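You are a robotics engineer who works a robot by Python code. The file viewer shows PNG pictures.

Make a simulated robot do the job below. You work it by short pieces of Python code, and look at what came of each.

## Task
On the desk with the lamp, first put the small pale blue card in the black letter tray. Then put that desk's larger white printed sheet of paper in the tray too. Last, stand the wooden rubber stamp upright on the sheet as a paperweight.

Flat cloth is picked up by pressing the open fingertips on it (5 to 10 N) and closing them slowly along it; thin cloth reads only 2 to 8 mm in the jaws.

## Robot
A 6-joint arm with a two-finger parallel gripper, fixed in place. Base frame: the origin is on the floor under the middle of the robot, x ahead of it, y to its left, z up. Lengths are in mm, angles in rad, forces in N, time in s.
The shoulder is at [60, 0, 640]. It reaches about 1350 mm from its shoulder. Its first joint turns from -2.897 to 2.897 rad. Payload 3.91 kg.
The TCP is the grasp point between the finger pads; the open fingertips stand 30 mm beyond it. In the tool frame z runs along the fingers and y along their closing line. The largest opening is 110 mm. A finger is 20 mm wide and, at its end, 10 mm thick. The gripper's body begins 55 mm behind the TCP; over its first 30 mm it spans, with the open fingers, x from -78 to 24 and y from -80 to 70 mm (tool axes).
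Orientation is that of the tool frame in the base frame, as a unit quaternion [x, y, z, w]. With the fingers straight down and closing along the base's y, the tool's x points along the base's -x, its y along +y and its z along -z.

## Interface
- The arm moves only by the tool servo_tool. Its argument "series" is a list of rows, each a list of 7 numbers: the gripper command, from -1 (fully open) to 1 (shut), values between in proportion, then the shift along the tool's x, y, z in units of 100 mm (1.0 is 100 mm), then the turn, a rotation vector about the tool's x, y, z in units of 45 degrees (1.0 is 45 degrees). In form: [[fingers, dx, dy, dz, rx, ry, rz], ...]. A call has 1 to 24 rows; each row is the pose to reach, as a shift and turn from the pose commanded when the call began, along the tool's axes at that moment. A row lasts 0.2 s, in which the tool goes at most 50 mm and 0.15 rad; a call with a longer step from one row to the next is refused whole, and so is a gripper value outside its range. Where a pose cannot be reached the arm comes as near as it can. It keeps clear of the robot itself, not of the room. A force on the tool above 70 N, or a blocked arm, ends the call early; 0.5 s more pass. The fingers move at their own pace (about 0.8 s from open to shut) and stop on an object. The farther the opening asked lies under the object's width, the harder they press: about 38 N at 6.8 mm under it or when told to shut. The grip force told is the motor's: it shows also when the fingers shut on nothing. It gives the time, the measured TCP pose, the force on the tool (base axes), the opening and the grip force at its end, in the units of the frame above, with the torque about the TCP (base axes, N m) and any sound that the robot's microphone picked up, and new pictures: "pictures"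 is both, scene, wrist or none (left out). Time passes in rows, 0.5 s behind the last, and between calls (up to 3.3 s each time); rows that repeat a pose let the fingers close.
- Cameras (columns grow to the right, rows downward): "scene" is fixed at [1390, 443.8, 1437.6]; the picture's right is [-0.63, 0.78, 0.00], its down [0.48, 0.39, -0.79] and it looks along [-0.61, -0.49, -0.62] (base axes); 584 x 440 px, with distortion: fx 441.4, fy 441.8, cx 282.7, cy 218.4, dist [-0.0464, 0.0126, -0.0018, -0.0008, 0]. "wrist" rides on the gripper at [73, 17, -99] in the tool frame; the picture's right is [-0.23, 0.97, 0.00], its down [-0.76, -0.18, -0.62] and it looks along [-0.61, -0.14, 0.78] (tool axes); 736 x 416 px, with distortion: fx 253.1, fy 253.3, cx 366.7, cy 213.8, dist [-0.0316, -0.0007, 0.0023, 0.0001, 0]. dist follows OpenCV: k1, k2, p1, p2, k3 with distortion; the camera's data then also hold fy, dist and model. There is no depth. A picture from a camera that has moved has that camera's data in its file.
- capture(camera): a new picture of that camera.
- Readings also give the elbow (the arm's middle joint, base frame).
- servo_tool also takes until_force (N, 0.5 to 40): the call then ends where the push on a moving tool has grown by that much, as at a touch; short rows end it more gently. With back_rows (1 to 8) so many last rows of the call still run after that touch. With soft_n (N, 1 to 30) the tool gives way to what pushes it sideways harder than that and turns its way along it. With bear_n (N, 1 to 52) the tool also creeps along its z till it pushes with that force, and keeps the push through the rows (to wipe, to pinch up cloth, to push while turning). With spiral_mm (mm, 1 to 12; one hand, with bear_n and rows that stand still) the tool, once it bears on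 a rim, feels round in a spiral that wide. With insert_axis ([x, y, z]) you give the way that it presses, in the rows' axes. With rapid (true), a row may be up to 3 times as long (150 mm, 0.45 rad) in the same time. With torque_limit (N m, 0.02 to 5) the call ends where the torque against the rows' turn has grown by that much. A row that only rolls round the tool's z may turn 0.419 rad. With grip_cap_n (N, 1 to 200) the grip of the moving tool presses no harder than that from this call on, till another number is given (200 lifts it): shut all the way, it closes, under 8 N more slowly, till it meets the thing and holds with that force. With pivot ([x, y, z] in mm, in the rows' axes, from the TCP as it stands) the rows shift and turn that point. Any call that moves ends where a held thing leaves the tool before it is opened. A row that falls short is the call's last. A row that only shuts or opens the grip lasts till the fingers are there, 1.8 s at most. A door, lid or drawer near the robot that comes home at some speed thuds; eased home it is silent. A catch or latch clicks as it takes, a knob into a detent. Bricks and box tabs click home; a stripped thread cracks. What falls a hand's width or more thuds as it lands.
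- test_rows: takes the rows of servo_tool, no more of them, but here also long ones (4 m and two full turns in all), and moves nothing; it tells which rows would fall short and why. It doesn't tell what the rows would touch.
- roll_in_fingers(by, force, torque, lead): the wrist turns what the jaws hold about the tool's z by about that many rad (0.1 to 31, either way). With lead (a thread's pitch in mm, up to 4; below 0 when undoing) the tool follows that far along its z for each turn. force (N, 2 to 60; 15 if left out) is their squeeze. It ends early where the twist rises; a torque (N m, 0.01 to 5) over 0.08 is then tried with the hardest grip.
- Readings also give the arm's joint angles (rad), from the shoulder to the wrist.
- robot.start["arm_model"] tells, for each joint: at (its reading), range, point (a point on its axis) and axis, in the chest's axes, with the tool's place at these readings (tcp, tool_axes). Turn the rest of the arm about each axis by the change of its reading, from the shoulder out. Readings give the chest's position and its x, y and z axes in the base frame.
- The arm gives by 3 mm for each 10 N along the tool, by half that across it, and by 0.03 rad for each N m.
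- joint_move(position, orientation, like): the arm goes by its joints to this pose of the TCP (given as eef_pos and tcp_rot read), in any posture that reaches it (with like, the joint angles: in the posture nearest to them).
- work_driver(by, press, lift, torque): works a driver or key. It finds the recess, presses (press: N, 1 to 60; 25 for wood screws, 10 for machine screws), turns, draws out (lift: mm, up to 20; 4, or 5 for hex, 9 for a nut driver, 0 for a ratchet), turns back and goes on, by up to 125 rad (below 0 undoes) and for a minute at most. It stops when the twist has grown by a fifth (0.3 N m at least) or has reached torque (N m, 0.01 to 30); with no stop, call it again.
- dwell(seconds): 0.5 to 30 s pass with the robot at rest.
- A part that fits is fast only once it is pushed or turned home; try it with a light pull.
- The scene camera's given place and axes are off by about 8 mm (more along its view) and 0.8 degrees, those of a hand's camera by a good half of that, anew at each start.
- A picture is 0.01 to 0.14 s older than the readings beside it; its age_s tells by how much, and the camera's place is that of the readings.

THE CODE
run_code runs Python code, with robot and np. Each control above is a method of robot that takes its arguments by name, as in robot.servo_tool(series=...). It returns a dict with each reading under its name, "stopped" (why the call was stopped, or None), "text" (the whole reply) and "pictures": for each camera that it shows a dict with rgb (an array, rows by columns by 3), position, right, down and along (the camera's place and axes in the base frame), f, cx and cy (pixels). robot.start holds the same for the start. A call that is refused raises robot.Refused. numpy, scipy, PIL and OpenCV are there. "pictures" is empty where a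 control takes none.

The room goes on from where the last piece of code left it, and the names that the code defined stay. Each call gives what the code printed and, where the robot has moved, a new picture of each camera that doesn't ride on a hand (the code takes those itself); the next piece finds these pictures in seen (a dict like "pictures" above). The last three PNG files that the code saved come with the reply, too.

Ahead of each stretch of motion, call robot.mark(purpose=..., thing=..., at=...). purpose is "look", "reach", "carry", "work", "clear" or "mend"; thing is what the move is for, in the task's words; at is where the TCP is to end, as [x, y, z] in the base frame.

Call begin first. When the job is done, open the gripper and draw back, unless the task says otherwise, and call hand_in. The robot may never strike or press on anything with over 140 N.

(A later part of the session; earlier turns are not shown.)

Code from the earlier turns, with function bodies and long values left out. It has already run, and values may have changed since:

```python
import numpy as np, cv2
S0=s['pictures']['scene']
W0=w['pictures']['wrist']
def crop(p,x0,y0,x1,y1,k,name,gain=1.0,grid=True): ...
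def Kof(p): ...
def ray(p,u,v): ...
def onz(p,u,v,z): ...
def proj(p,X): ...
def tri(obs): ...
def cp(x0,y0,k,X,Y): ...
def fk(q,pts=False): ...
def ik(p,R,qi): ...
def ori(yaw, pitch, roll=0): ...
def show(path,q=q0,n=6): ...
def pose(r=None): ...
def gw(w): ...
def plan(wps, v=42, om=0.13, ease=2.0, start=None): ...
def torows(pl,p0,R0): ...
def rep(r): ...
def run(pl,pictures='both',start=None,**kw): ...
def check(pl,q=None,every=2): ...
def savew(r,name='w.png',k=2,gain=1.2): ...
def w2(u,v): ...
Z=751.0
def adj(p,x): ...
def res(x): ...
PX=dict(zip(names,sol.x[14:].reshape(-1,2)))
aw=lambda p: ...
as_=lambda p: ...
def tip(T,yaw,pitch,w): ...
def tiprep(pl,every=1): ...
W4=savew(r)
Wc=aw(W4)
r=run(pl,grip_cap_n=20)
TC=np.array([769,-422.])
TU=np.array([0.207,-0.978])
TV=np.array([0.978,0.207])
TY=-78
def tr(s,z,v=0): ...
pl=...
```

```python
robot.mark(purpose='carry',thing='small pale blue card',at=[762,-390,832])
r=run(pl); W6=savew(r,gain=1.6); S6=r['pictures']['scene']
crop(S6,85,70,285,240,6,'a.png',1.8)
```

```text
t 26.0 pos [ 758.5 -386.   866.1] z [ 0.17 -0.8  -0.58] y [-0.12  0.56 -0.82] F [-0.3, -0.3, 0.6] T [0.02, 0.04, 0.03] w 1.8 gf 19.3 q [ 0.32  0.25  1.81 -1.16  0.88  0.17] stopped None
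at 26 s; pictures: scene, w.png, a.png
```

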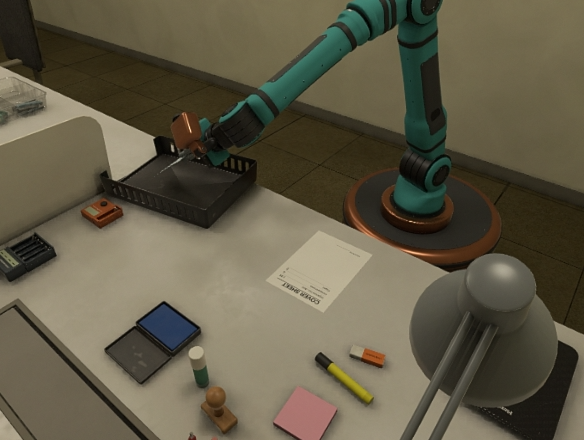

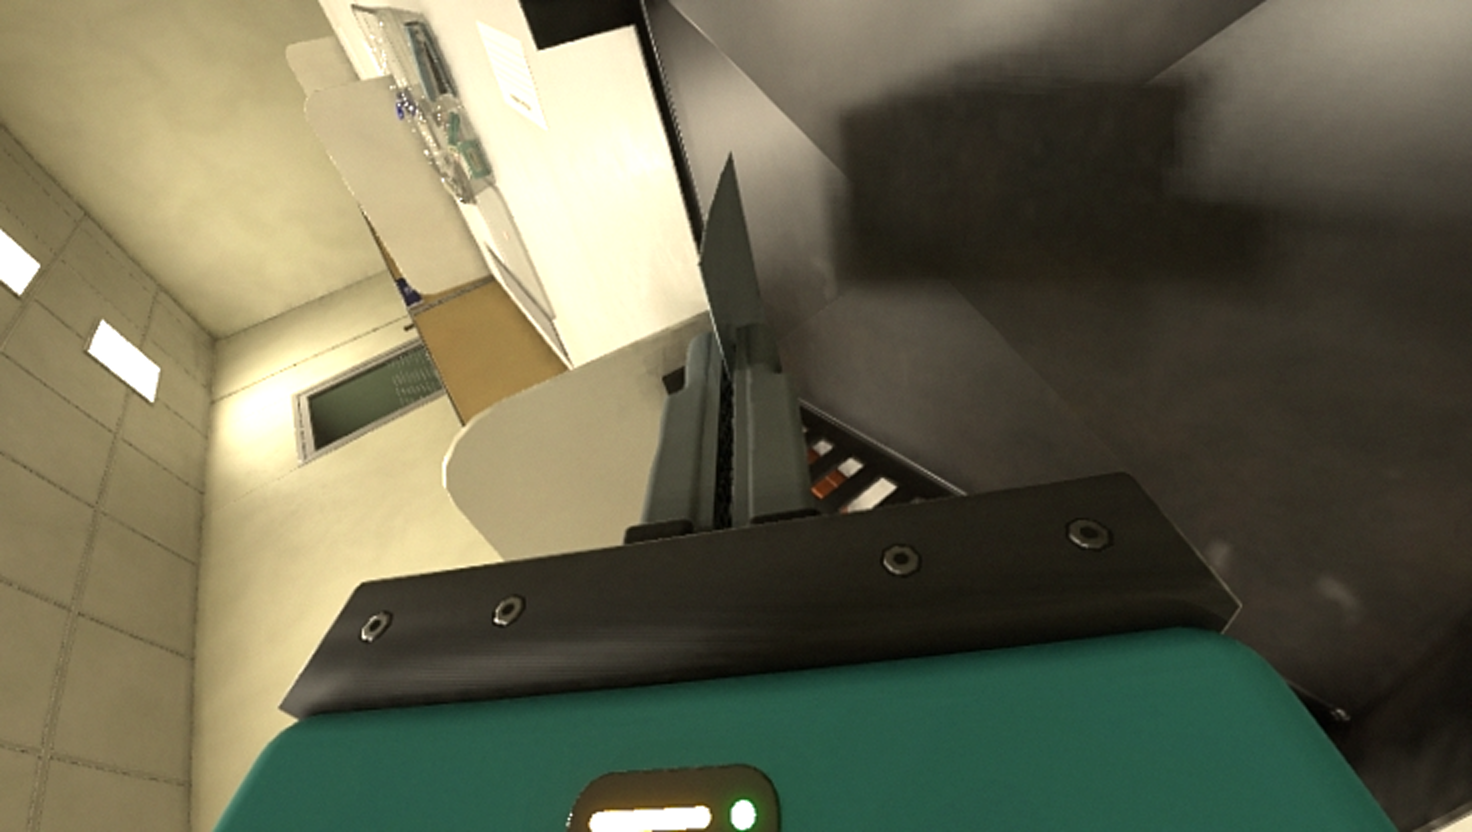

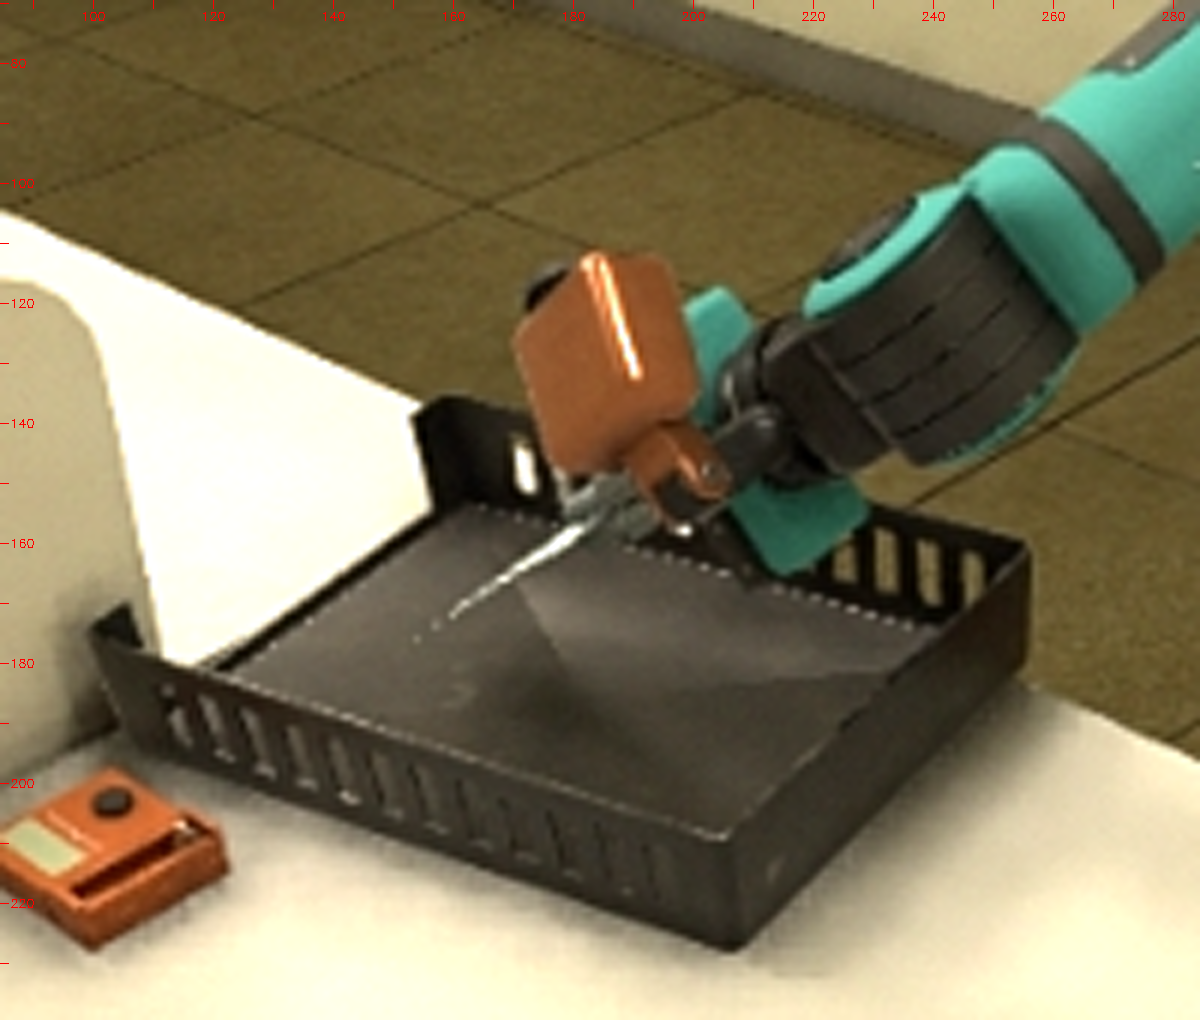

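```python
print('centre',tri([(as_(S0),*cp(85,120,8,795,528)),(aw(W6),*w2(912,245))]))
print('corner',tri([(as_(S0),*cp(85,120,8,625,272)),(aw(W0),*cp(80,140,5,292,465))]))
print('lip',tri([(as_(S0),*cp(85,120,8,578,278)),(aw(W0),*cp(80,140,5,290,492)),(aw(W6),*w2(636,26))]))
print('wing',tri([(as_(S0),*cp(85,120,8,547,155)),(aw(W0),*cp(80,140,5,193,590)),(aw(W6),*w2(539,50))]))
for z in (753,756,760):
    print(z,[np.round([(X[:2]-TC)@TU,(X[:2]-TC)@TV]) for X in [onz(aw(W6),*q,z) for q in (w2(1340,715),w2(803,400),w2(965,494),w2(642,2),w2(697,200),w2(912,245))]],
      [np.round([(X[:2]-TC)@TU,(X[:2]-TC)@TV]) for X in [onz(as_(S0),*cp(85,120,8,*q),z) for q in ((625,272),(1240,437),(290,497))]])
p,R=pose(); print(proj(aw(W6),[p+R@[38,0,133],p+R@[38,0,6]])*2)
```

```text
centre (array([ 766.14, -418.78,  758.14]), [1.5, 1.5])
corner (array([ 694.57, -594.78,  762.92]), [1.8, 1.8])
lip (array([ 708.88, -606.75,  762.01]), [2.0, 1.8, 2.7])
wing (array([ 709.44, -610.12,  814.17]), [1.5, 1.0, 1.8])
753 [array([-163.,  122.]), array([ 94., 119.]), array([-27., 121.]), array([ 170., -104.]), array([167.,  -3.]), array([3., 1.])] [array([ 169., -124.]), array([-109., -127.]), array([174.,  57.])]
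756 [array([-163.,  118.]), array([ 90., 115.]), array([-29., 117.]), array([ 164., -103.]), array([161.,  -5.]), array([ 0., -0.])] [array([ 165., -120.]), array([-112., -123.]), array([170.,  60.])]
760 [array([-162.,  113.]), array([ 84., 110.]), array([-32., 112.]), array([ 156., -103.]), array([154.,  -7.]), array([-3., -2.])] [array([ 160., -115.]), array([-115., -118.]), array([165.,  65.])]
[[715.32 154.96]
 [694.53 268.15]]
at 26 s; pictures: none, as the robot has not moved
```

```python
pl=plan([tip(tr(-12,820),TY,35,0)],v=10,ease=1.5)
pl+=[tip(tr(-12,820),TY,35,w) for w in (14,30,46,62,78,94,106,106)]
r=run(pl); W7=savew(r,'w1.png',gain=1.6); S7=r['pictures']['scene']
crop(S7,85,70,285,240,6,'a.png',1.8)
```

```text
t 29.0 pos [ 763.4 -386.9  838.5] z [ 0.17 -0.8  -0.57] y [-0.11  0.56 -0.82] F [0.4, 0.8, 0.0] T [0.0, -0.01, -0.01] w 105.9 gf 0.1 q [ 0.32  0.28  1.83 -1.19  0.87  0.23] stopped None
at 29 s; pictures: scene, w1.png, a.png
```

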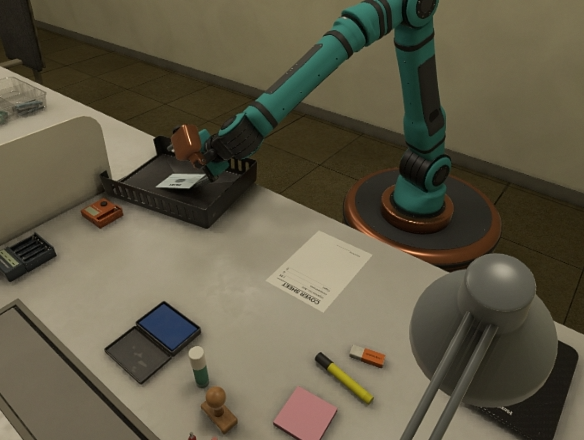

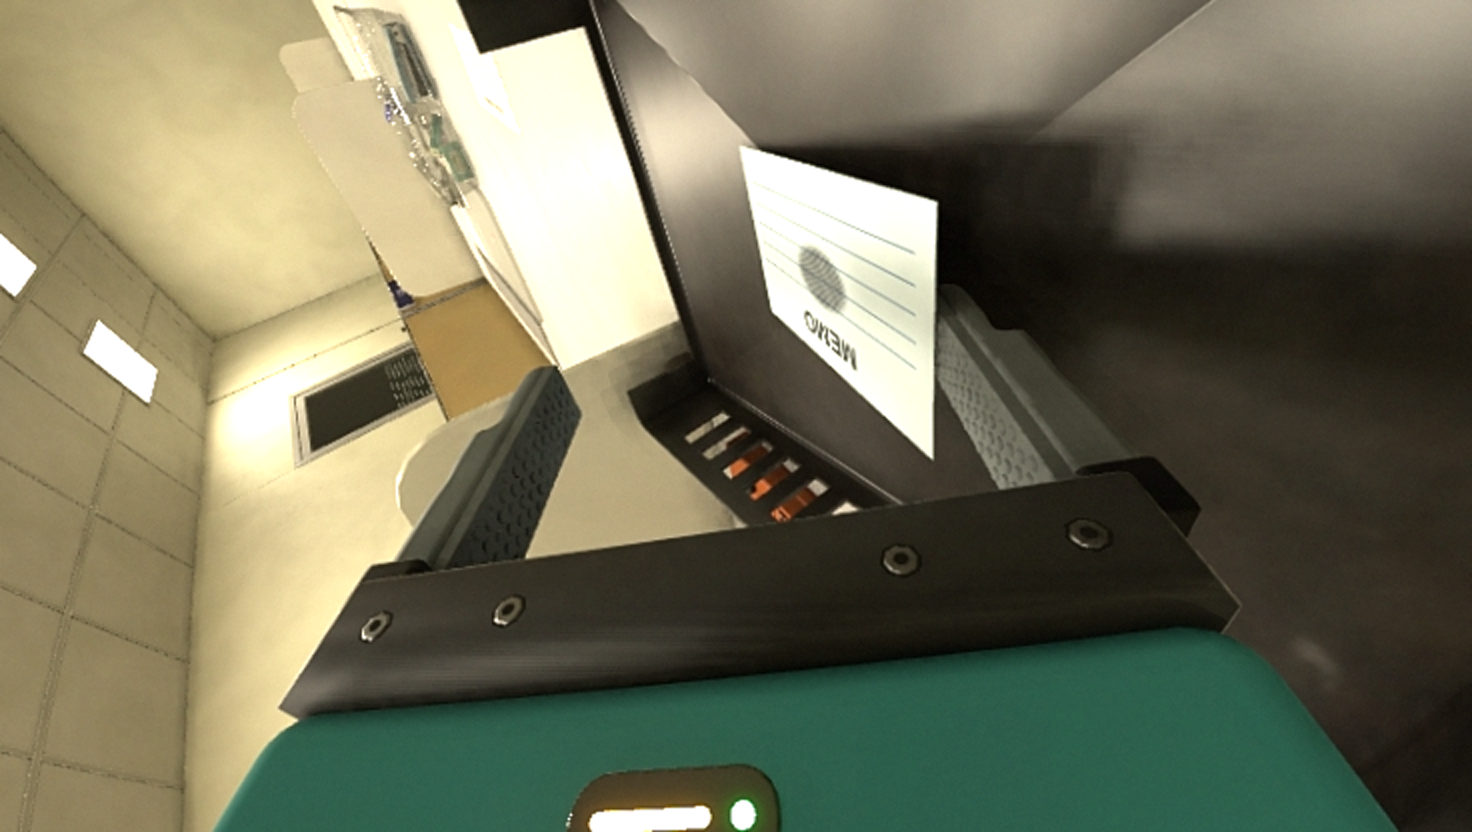

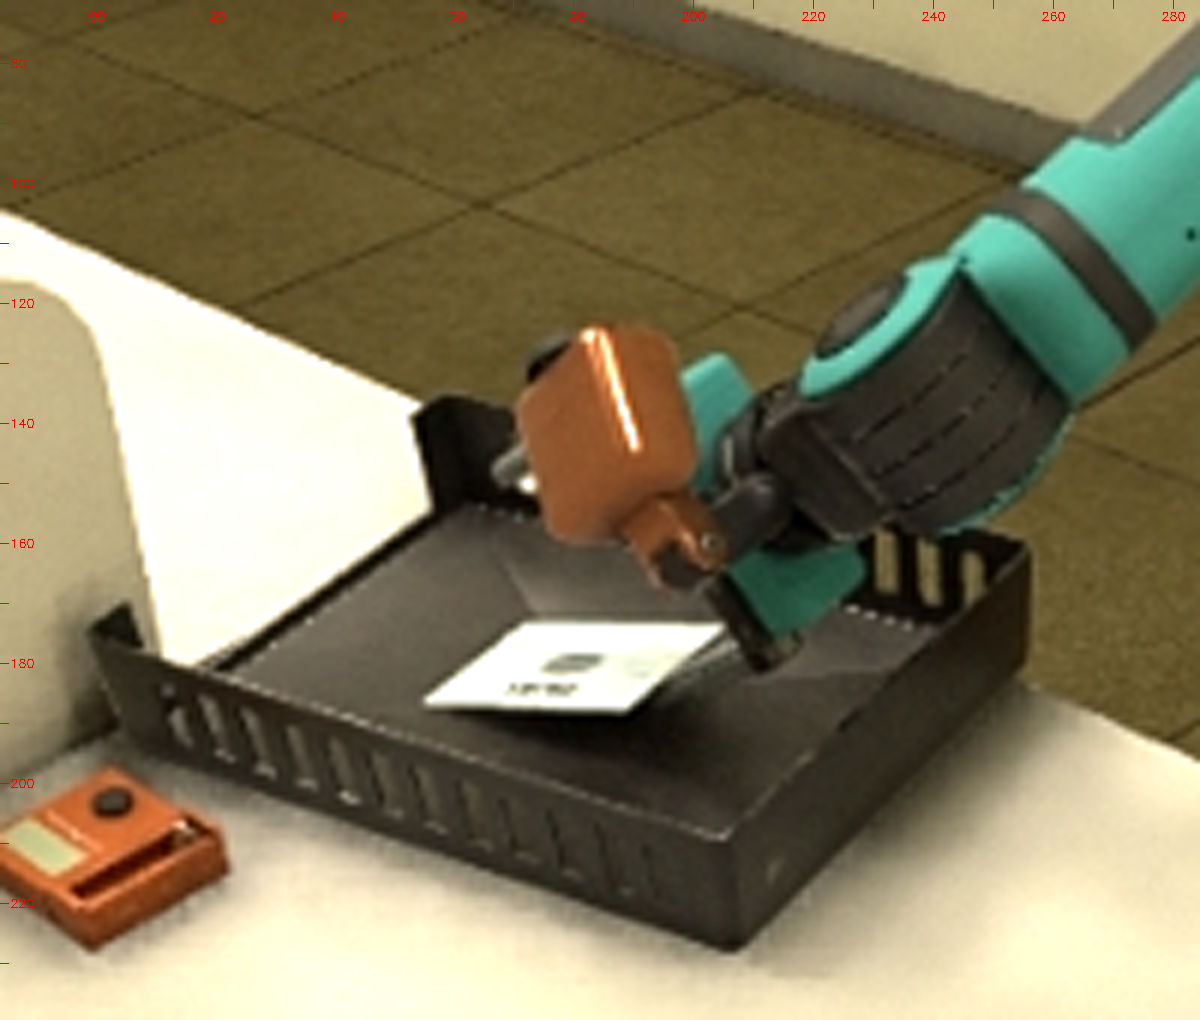

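```python
robot.mark(purpose='clear',thing='small pale blue card',at=[755,-358,900])
pl=plan([tip(tr(-27,818),TY,43,106),tip(tr(-50,874),-68,60,100)],v=22,om=0.08,ease=2)
for p,R,g in pl: print(np.round([((p+R@o)[:2]-TC)@TU for o in ([0,63,30],[0,70,-55])]),np.round([(p+R@o)[2] for o in ([0,63,30],[0,70,-55])]))
r=run(pl); W8=savew(r,'w1.png',gain=1.4); S8=r['pictures']['scene']
crop(S8,85,70,285,240,6,'a.png',1.8)
```

```text
[ -50. -123.] [770. 814.]
[ -59. -130.] [771. 819.]
[ -70. -137.] [772. 825.]
[ -79. -142.] [777. 835.]
[ -88. -147.] [789. 850.]
[ -95. -150.] [804. 869.]
[-100. -151.] [822. 890.]
[-103. -152.] [837. 907.]
[-104. -151.] [842. 913.]
t 31.3 pos [ 751.7 -358.7  898.2] z [ 0.19 -0.46 -0.87] y [-0.33  0.8  -0.5 ] F [0.0, -0.5, 0.4] T [0.02, 0.02, 0.05] w 100.7 gf 0.0 q [ 0.38  0.21  1.69 -0.47  0.92 -0.54] stopped None
at 31 s; pictures: scene, w1.png, a.png
```

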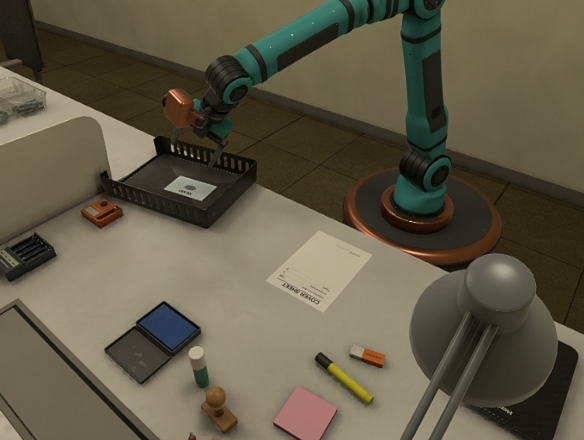

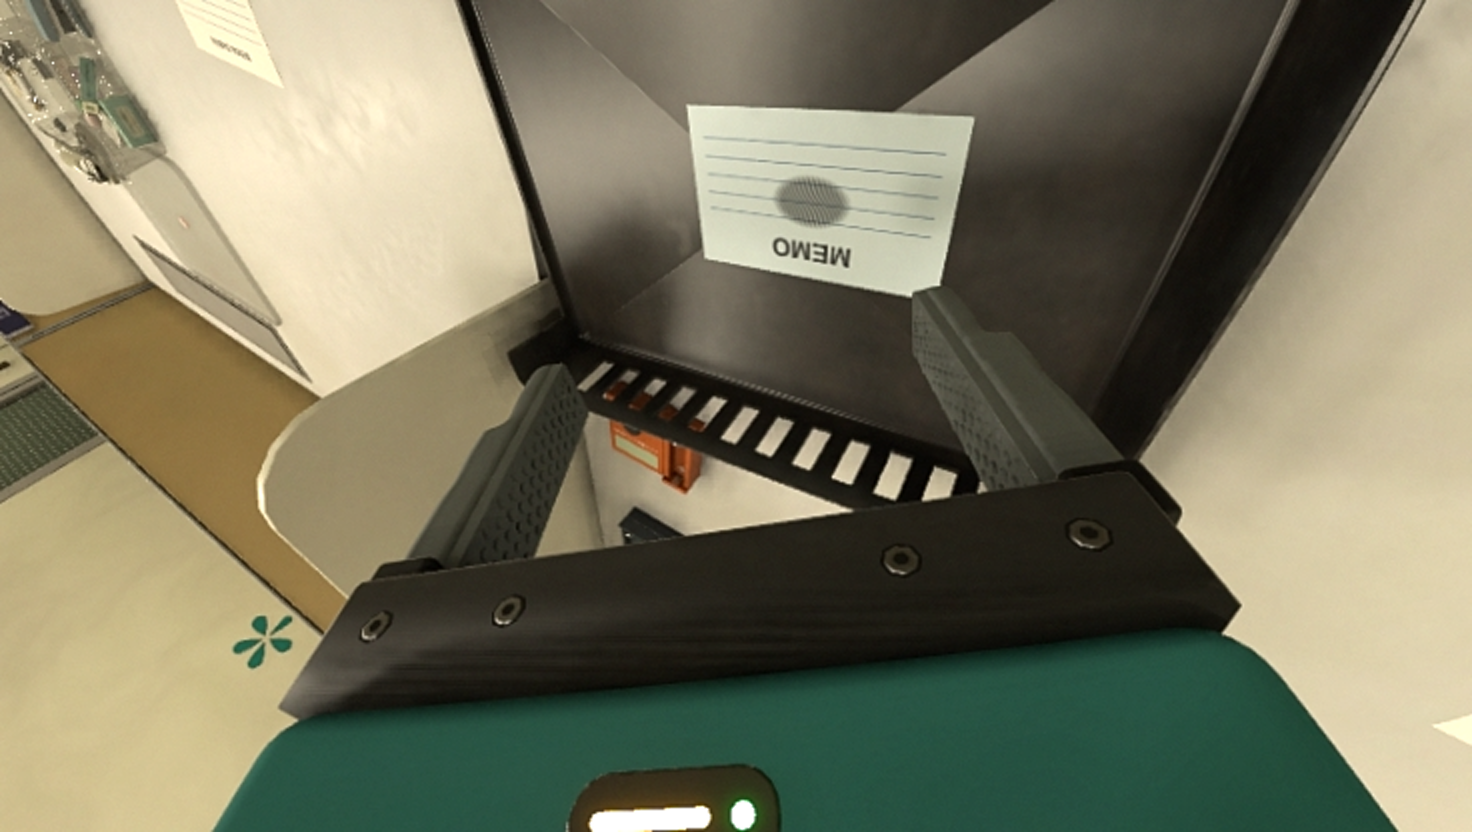

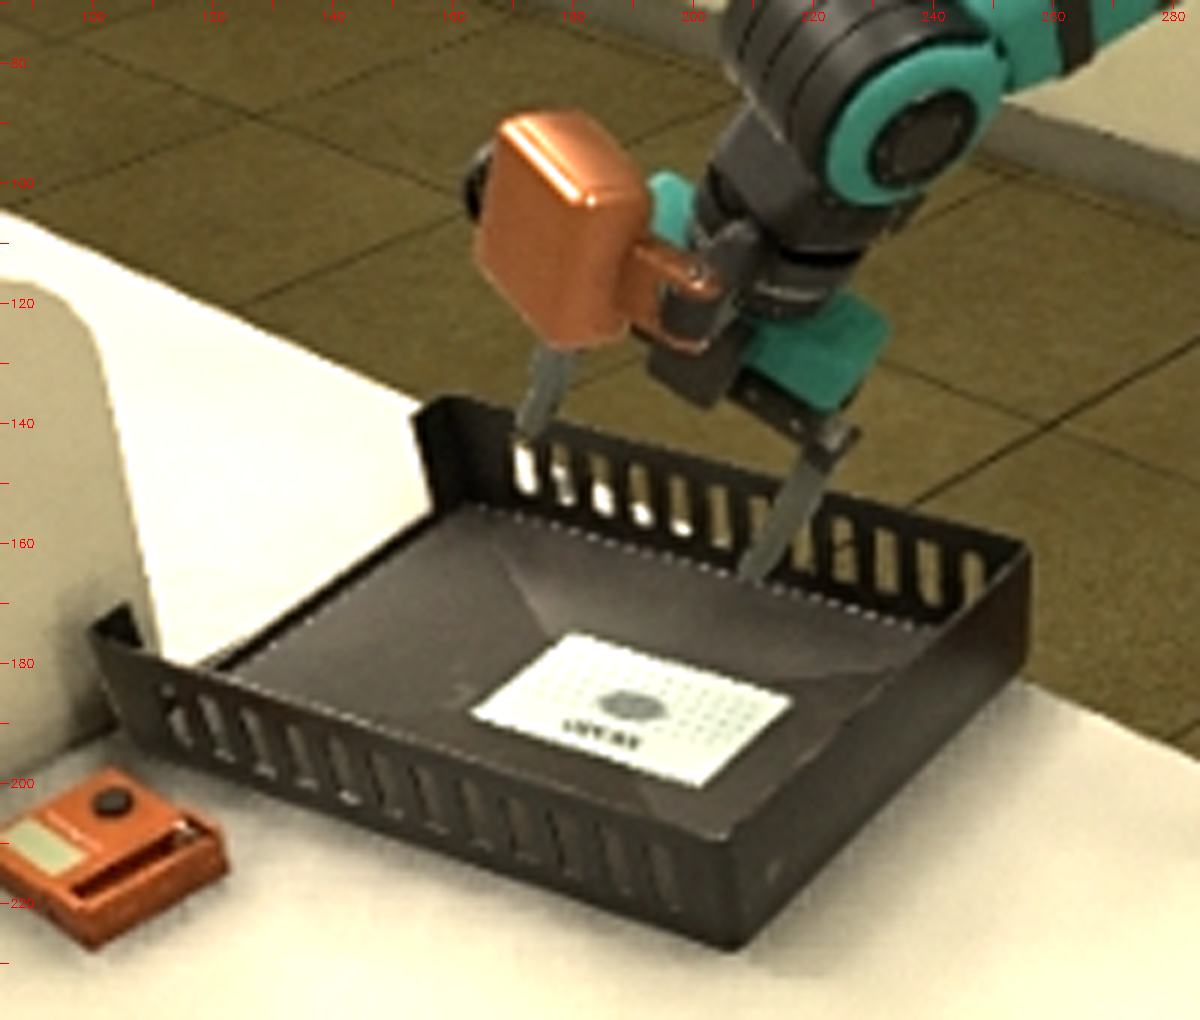

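```python
print('card',[np.round([(X[:2]-TC)@TU,(X[:2]-TC)@TV]) for X in [onz(aw(W8),*q,757) for q in (w2(687,104),w2(975,116),w2(705,259))]])
Rs=ori(2.5,90)
pl=plan([((758,-200,900),ori(-42,78),gw(75)),((774,10,850),ori(-5,89),gw(52)),((779,60,789),Rs,gw(50))],v=42,om=0.12,ease=3)
check(pl,every=3)
print('lowest tip near wall',[(np.round(p[1]),np.round(min((p+R@[0,s*((1-g)*27.5+10),30])[2] for s in (1,-1)))) for p,R,g in pl[:8]])
robot.mark(purpose='reach',thing='larger white printed sheet of paper',at=[779,60,781])
r=run(pl,pictures='wrist'); W9=savew(r,'w1.png')
print([onz(aw(W9),*proj(aw(W9),[*PX[n],Z])[0],Z) for n in ('s0',)], proj(aw(W9),[[*PX[n],Z] for n in ('s0','s1','s2','s3')])*2)
p,R=pl[-1][0],pl[-1][1]
pl=[(p+np.array([0,0,-1.6*(i+1)]),R,gw(50)) for i in range(9)]
r=run(pl,start=(p,R),until_force=2.5); W10=savew(r)
```

```text
card [array([ 39., -40.]), array([-87., -40.]), array([39., 36.])]
16 rows
0 [ 752. -354.  898.] -0.8 [ 0.38  0.21  1.68 -0.45  0.92 -0.56] 
3 [ 754. -282.  900.] -0.58 [ 0.33  0.19  1.69 -0.24  1.   -0.83] 
6 [ 759. -179.  899.] -0.31 [ 0.23  0.18  1.69 -0.09  1.11 -1.1 ] 
9 [766. -77. 882.] -0.09 [ 0.1   0.2   1.69 -0.02  1.18 -1.31] 
12 [776.  26. 837.] 0.07 [-0.04  0.25  1.71 -0.    1.18 -1.49] 
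15 [779.  60. 789.] 0.09 [-0.08  0.29  1.75 -0.    1.11 -1.53] 
max joint step 0.10766712099723896
lowest tip near wall [(np.float64(-354.0), np.float64(843.0)), (np.float64(-339.0), np.float64(846.0)), (np.float64(-313.0), np.float64(849.0)), (np.float64(-282.0), np.float64(854.0)), (np.float64(-249.0), np.float64(857.0)), (np.float64(-215.0), np.float64(860.0)), (np.float64(-179.0), np.float64(861.0)), (np.float64(-145.0), np.float64(860.0))]
t 35.8 pos [779.   60.4 789. ] z [ 0. -0. -1.] y [-1.   -0.05 -0.  ] F [-0.3, -0.4, 0.7] T [-0.03, -0.01, 0.0] w 49.9 gf 0.0 q [-0.08  0.28  1.75 -0.    1.11 -1.53] stopped None
[array([686.4 , -17.96, 751.  ])] [[1117.55  -47.22]
 [1028.2   467.57]
 [ 516.1   543.02]
 [ 262.98  196.58]]
t 37.8 pos [779.6  58.4 780.6] z [-0. -0. -1.] y [-1.   -0.05  0.  ] F [0.2, -0.7, 1.5] T [-0.01, 0.01, -0.01] w 49.9 gf 0.1 q [-0.08  0.28  1.76 -0.    1.1  -1.53] stopped stopped in row 8: the force on the tool changed by as much as was asked; the commanded pose now lies on the row's line, as far along as the tool got
time: 37.8
eef_pos: [779.6, 58.4, 780.6]
tcp_rot: [0.723, -0.691, 0.001, 0.002]
force: [0.2, -0.7, 1.5]
torque: [-0.01, 0.01, -0.01]
width: 49.9
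gripper_force: 0.1
joint angles: [-0.082, 0.281, 0.0, 1.759, -0.003, 1.096, -1.532]
elbow: [267.3, 16.0, 1197.8]
joints allow a turn about the tool's z of: [4.538, -1.396]
chest position: [62.7, 1.0, 639.4]
chest axes: [[1.0, 0.0, -0.0042], [0.0, 1.0, -0.0003], [0.0042, 0.0003, 1.0]]
stopped in row 8: the force on the tool changed by as much as was asked; the commanded pose now lies on the row's line, as far along as the tool got
at 38 s; pictures: scene, w1.png, w.png
```

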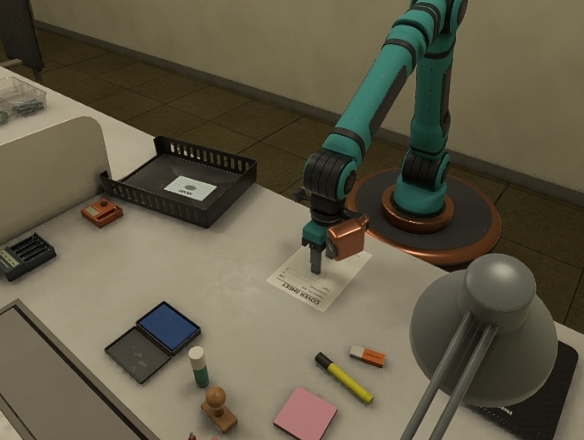

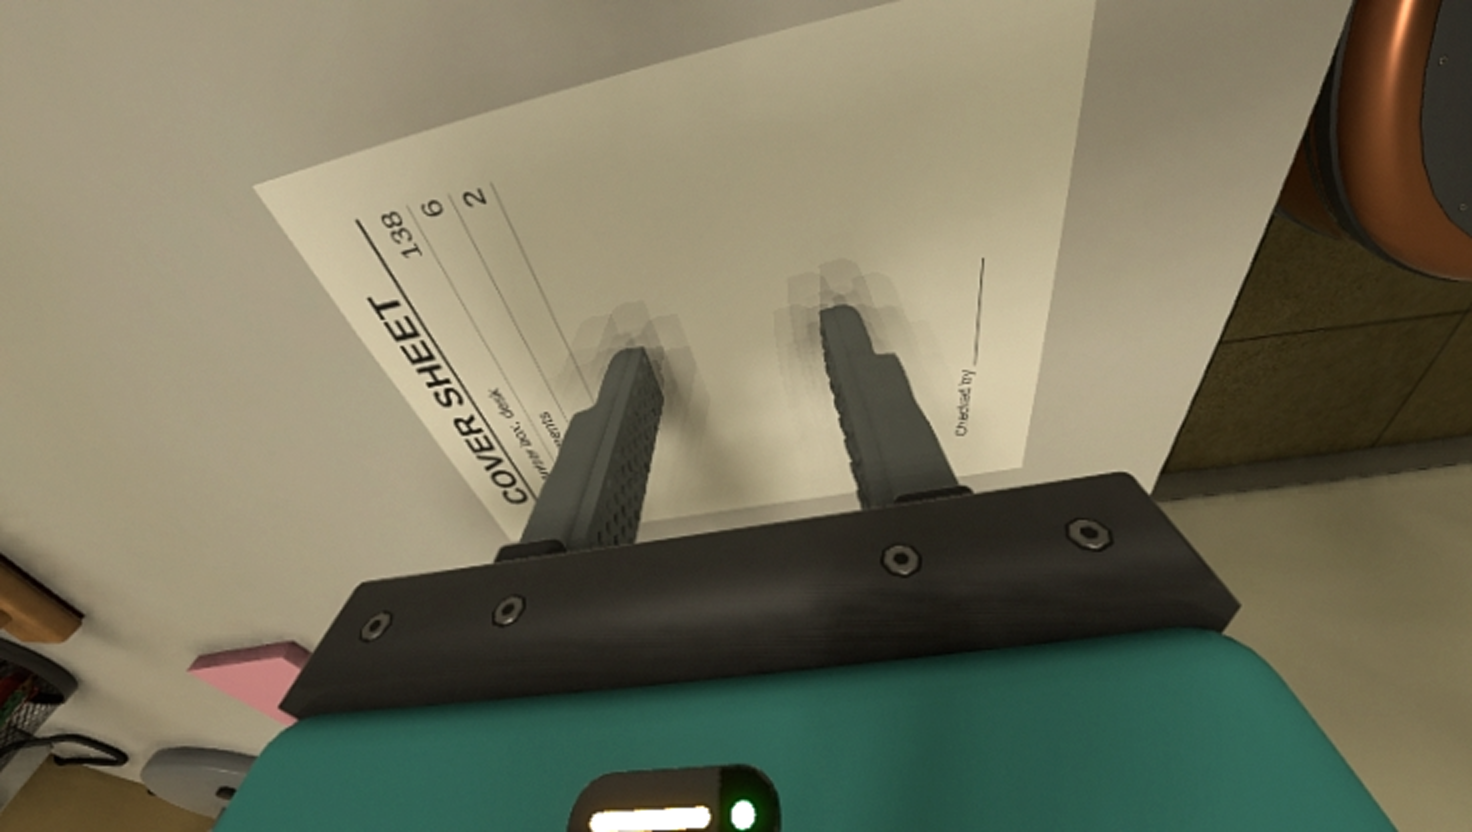

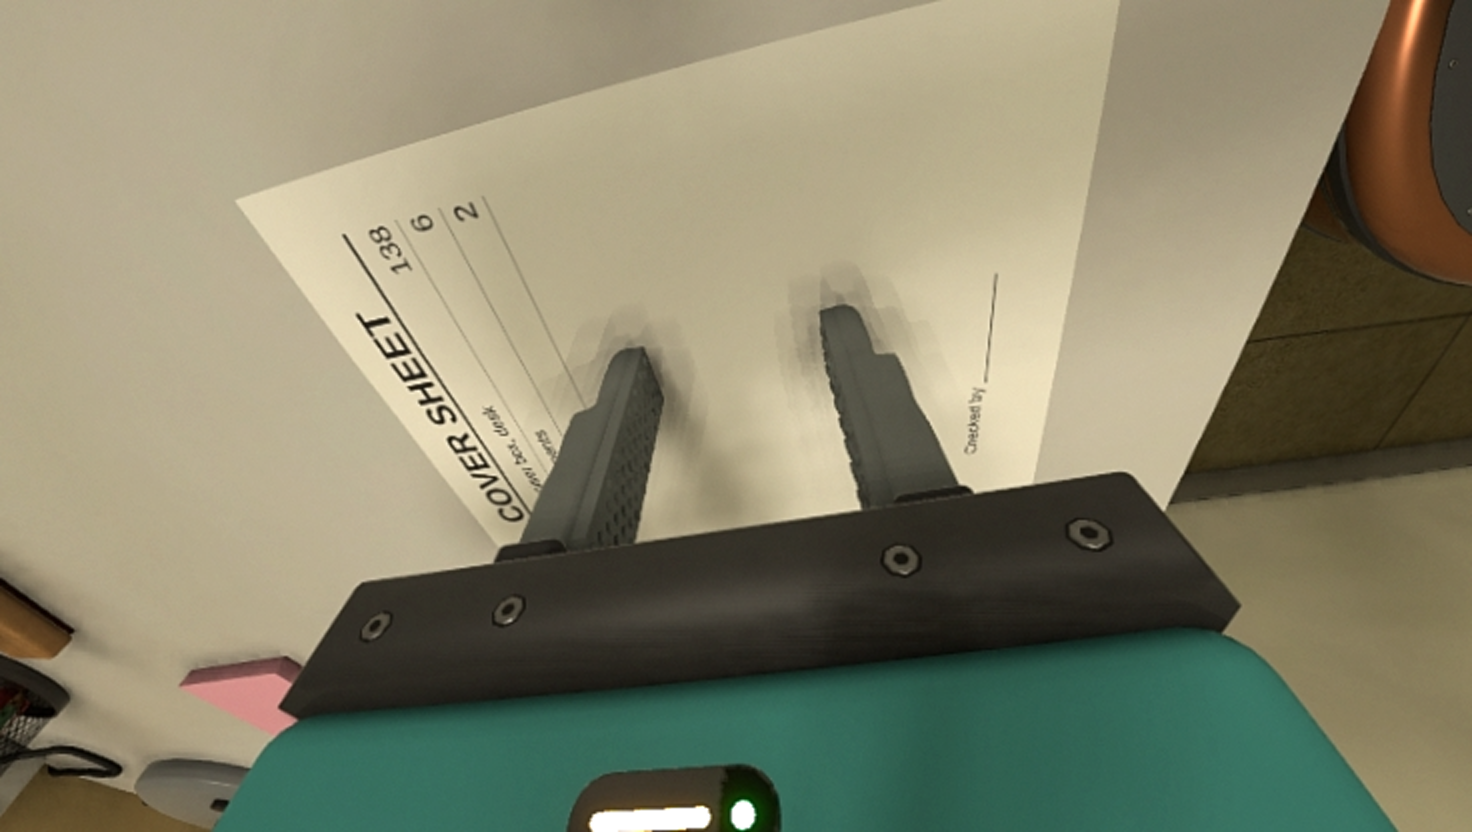

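```python
Z=750.3
p,R=pose()
E=[onz(aw(W10),*q,Z) for q in (w2(1119,2),w2(1033,480),w2(235,201),w2(935,1))]
print(E,[R.T@(e-p) for e in E])
dn=np.mean([(R.T@(e-p))[1] for e in E[:2]]); xt=629-44+dn; print(dn,xt)
pl=plan([((xt,243,p[2]),ori(0,90),gw(50))],v=13,om=0.085,ease=3)
robot.mark(purpose='work',thing='larger white printed sheet of paper',at=[float(xt),243,781])
r=run(pl,bear_n=4); W11=savew(r); S11=r['pictures']['scene']
crop(S11,320,180,500,330,6,'a.png',1.3)
```

```text
[array([688.6 ,  -9.87, 750.3 ]), array([683.81, 127.06, 750.3 ]), array([895.77,  -9.66, 750.3 ]), array([725.74, -15.71, 750.3 ])] [array([63.96, 93.95, 30.71]), array([-73.05,  92.55,  30.13]), array([  73.12, -113.02,   30.44]), array([71.46, 57.11, 30.69])]
93.24637400093911 678.2463740009391
t 42.3 pos [679.  242.8 780.1] z [ 0.   -0.01 -1.  ] y [-1.  0.  0.] F [-0.3, -1.6, 4.0] T [-0.03, 0.1, 0.04] w 49.9 gf 0.0 q [-0.38  0.19  1.88 -0.    1.06 -1.19] stopped None
at 42 s; pictures: scene, w.png, a.png
```

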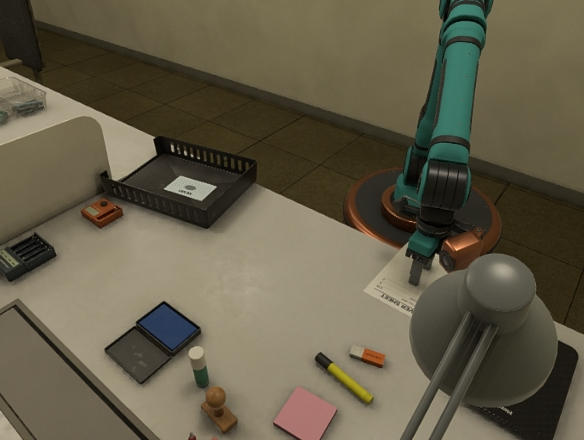

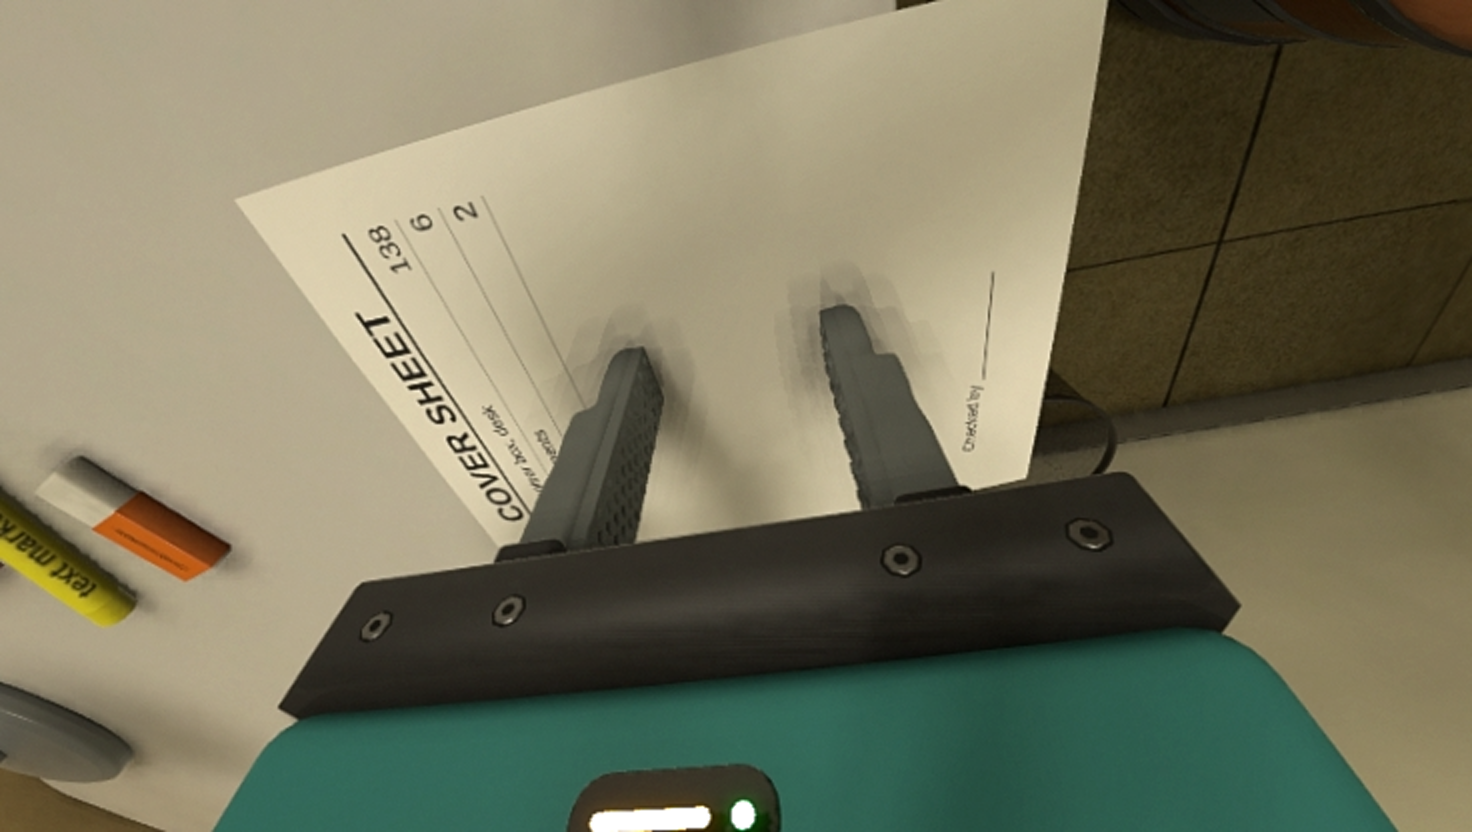

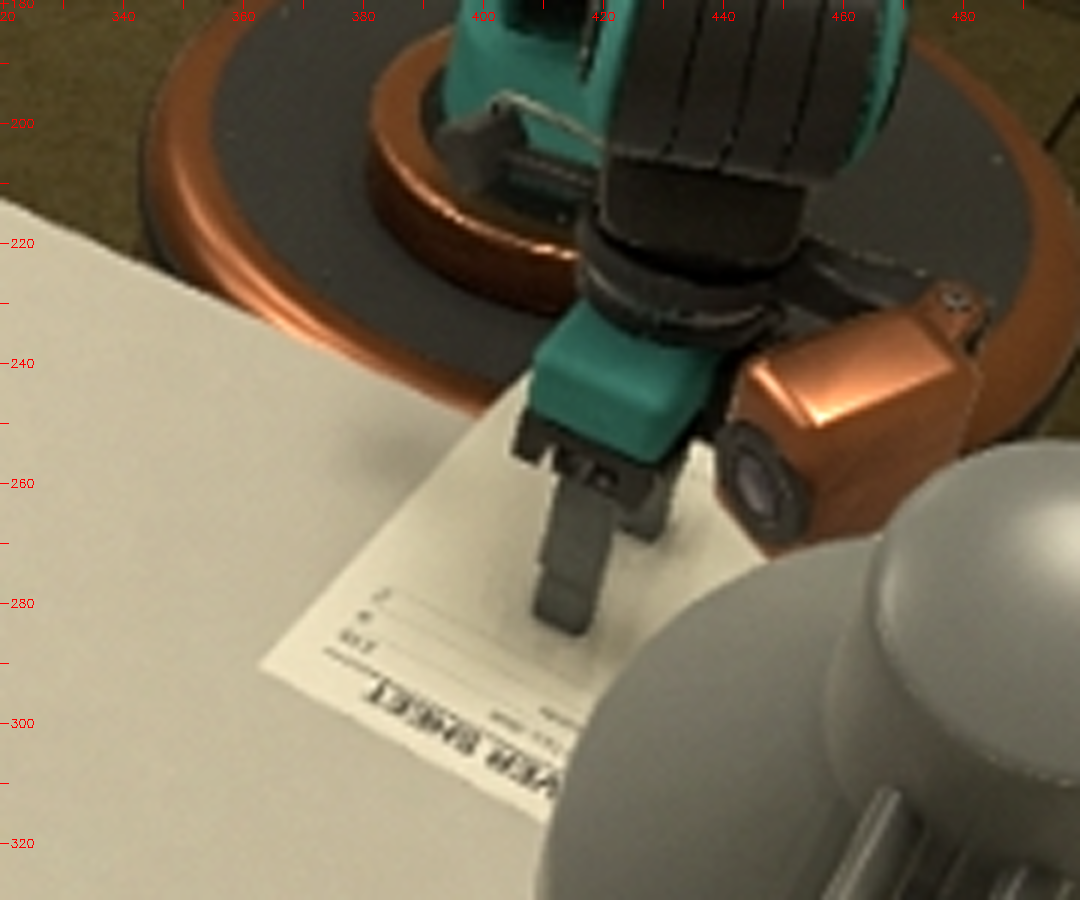

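```python
pl=plan([tip((677,243,772),0,88,50),tip((620,244,803),0,57,56),tip((580,244,781),0,28,62),tip((586,244,765),0,16,62)],v=25,om=0.09)
check(pl,every=4); tiprep(pl[8:])
t=robot.test_rows(series=[[float(x) for x in row] for row in torows(pl+[tip((619,244,764),0,9,62)],*pose())])['text']; print(t)
if 'every row' in t:
    robot.mark(purpose='reach',thing='larger white printed sheet of paper',at=[590,244,768])
    r=run(pl); W12=savew(r); S12=r['pictures']['scene']
    crop(S12,320,180,500,330,6,'a.png',1.3)
    print(proj(aw(W12),[[586,171,Z],[586,318,Z],[586,171,Z-5],[586,318,Z-5],[586,244,Z],[586,244,Z-5],[586,244,Z-10]])*2)
```

```text
17 rows
0 [678. 243. 786.] 0.09 [-0.37  0.2   1.87 -0.01  1.07 -1.19] 
4 [639. 244. 823.] 0.04 [-0.44  0.03  2.02 -0.18  0.81 -1.03] 
8 [592. 244. 826.] -0.04 [-0.54 -0.11  2.23 -0.68  0.53 -0.52] 
12 [555. 244. 800.] -0.12 [-0.65 -0.14  2.44 -1.69  0.55  0.51] 
16 [557. 244. 773.] -0.13 [-0.68 -0.05  2.54 -2.18  0.83  1.02] 
max joint step 0.2772243557688534
0 lower in [588. 244. 785.] lower out [581. 244. 779.] upper in [633. 244. 821.] body [503. 244. 826.]
1 lower in [580. 244. 780.] lower out [573. 244. 773.] upper in [622. 244. 820.] body [492. 244. 814.]
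2 lower in [572. 244. 773.] lower out [565. 244. 766.] upper in [612. 244. 818.] body [482. 244. 800.]
3 lower in [566. 244. 766.] lower out [560. 244. 758.] upper in [603. 244. 815.] body [474. 244. 784.]
4 lower in [564. 244. 758.] lower out [559. 244. 749.] upper in [596. 244. 811.] body [471. 244. 769.]
5 lower in [567. 244. 751.] lower out [562. 244. 742.] upper in [594. 244. 807.] body [473. 244. 754.]
6 lower in [571. 244. 744.] lower out [567. 244. 734.] upper in [593. 244. 801.] body [478. 244. 738.]
7 lower in [576. 244. 737.] lower out [573. 244. 728.] upper in [594. 244. 797.] body [483. 244. 725.]
8 lower in [577. 244. 735.] lower out [575. 244. 726.] upper in [595. 244. 795.] body [485. 244. 721.]
every row is in reach
t 46.0 pos [555.9 245.2 771.6] z [ 0.96  0.   -0.27] y [-0.27  0.01 -0.96] F [0.9, -0.2, 0.5] T [-0.02, 0.0, 0.01] w 62.0 gf 0.1 q [-0.68 -0.06  2.54 -2.19  0.83  1.03] stopped None
[[719.6   54.79]
 [813.99 506.46]
 [741.16  48.39]
 [825.86 501.93]
 [780.17 342.48]
 [795.61 337.03]
 [810.96 331.62]]
at 46 s; pictures: scene, w.png, a.png
```

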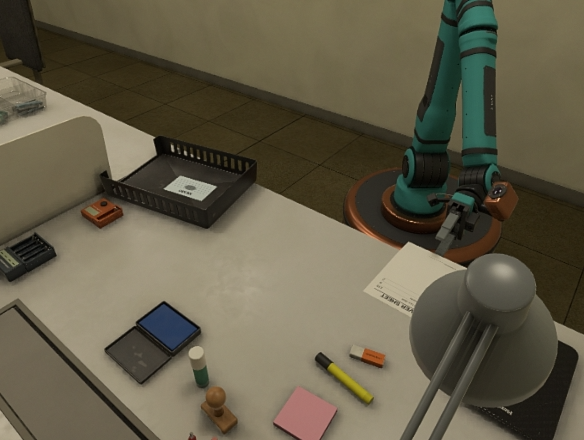

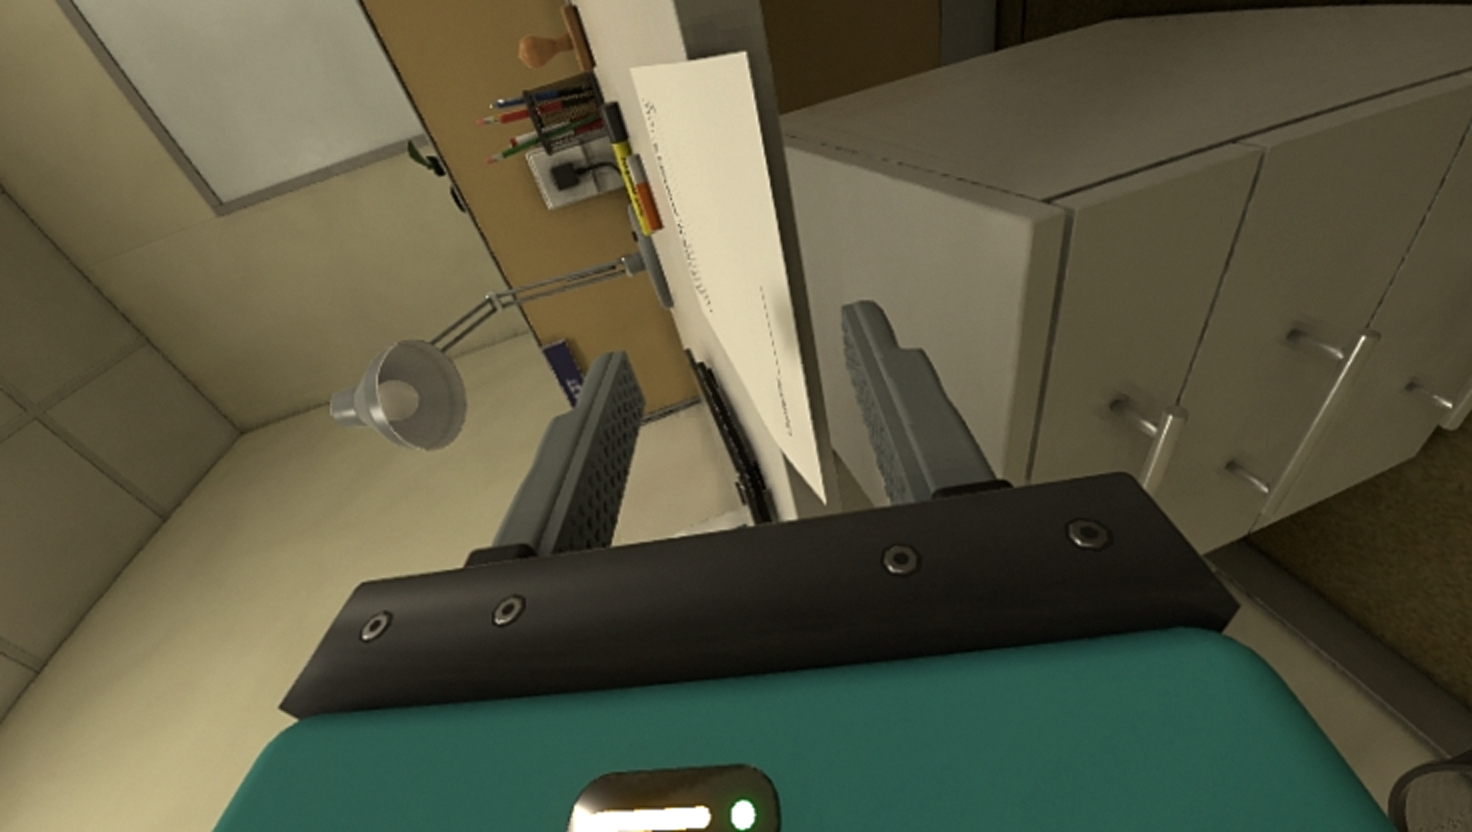

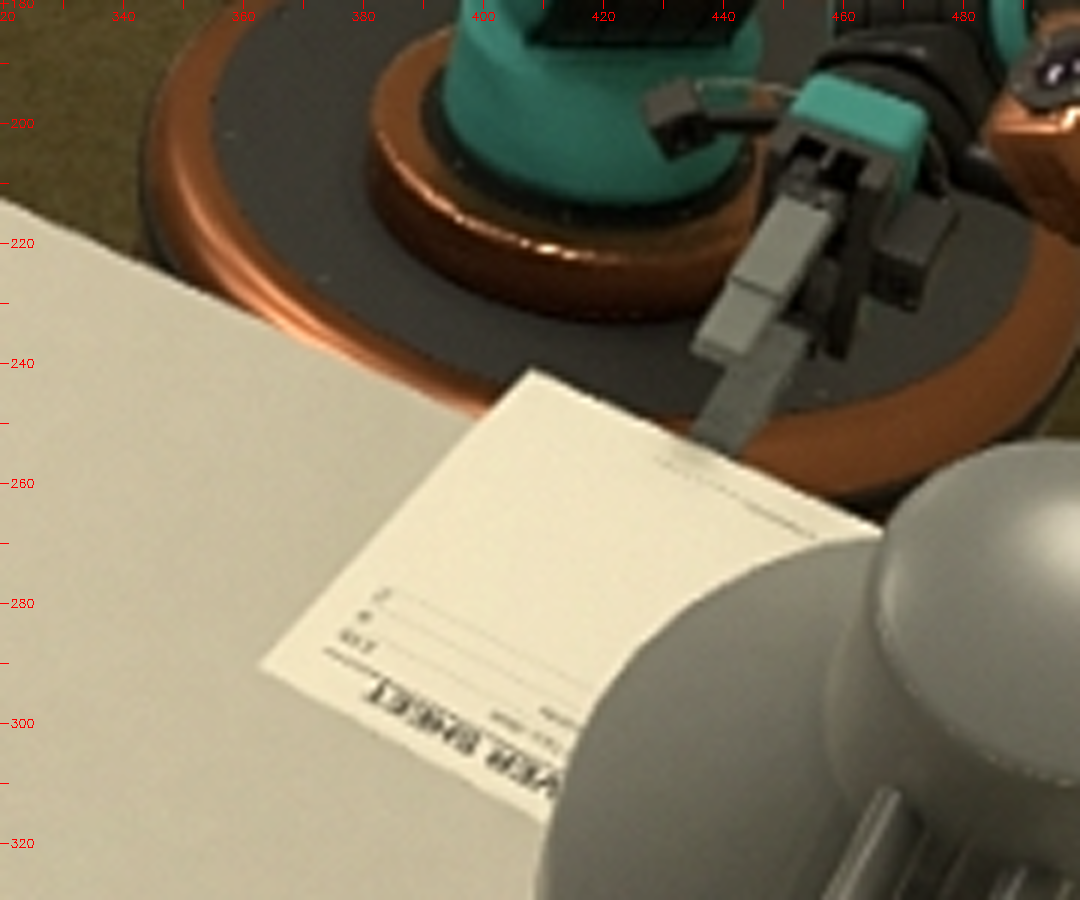

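```python
pl=plan([tip((615,244,762),0,9,62)],v=10,om=0.05,ease=1.5)
pl+=[tip((615,244,762),0,9,w) for w in (48,34,20,8,0,0)]
r=run(pl,grip_cap_n=20); W13=savew(r); print(r['text'])
crop(r['pictures']['scene'],320,180,500,330,6,'a.png',1.3)
```

```text
t 51.0 pos [585.8 243.5 767.6] z [ 0.99 -0.   -0.16] y [-0.16 -0.   -0.99] F [0.1, -0.3, -0.3] T [0.02, -0.01, 0.02] w 1.4 gf 19.3 q [-0.65  0.02  2.53 -2.33  0.96  1.15] stopped None
time: 51.0
eef_pos: [585.8, 243.5, 767.6]
tcp_rot: [0.539, -0.538, 0.459, -0.458]
force: [0.1, -0.3, -0.3]
mean force: [0.0, -0.13, -0.02]
torque: [0.02, -0.01, 0.02]
width: 1.4
gripper_force: 19.3
joint angles: [-0.648, 0.024, 0.0, 2.527, -2.334, 0.965, 1.15]
elbow: [108.7, 37.5, 1230.0]
joints allow a turn about the tool's z of: [1.745, -4.014]
chest position: [61.4, 0.3, 639.6]
chest axes: [[1.0, 0.0, -0.0023], [0.0, 1.0, -0.001], [0.0023, 0.001, 1.0]]
at 51 s; pictures: scene, w.png, a.png
```

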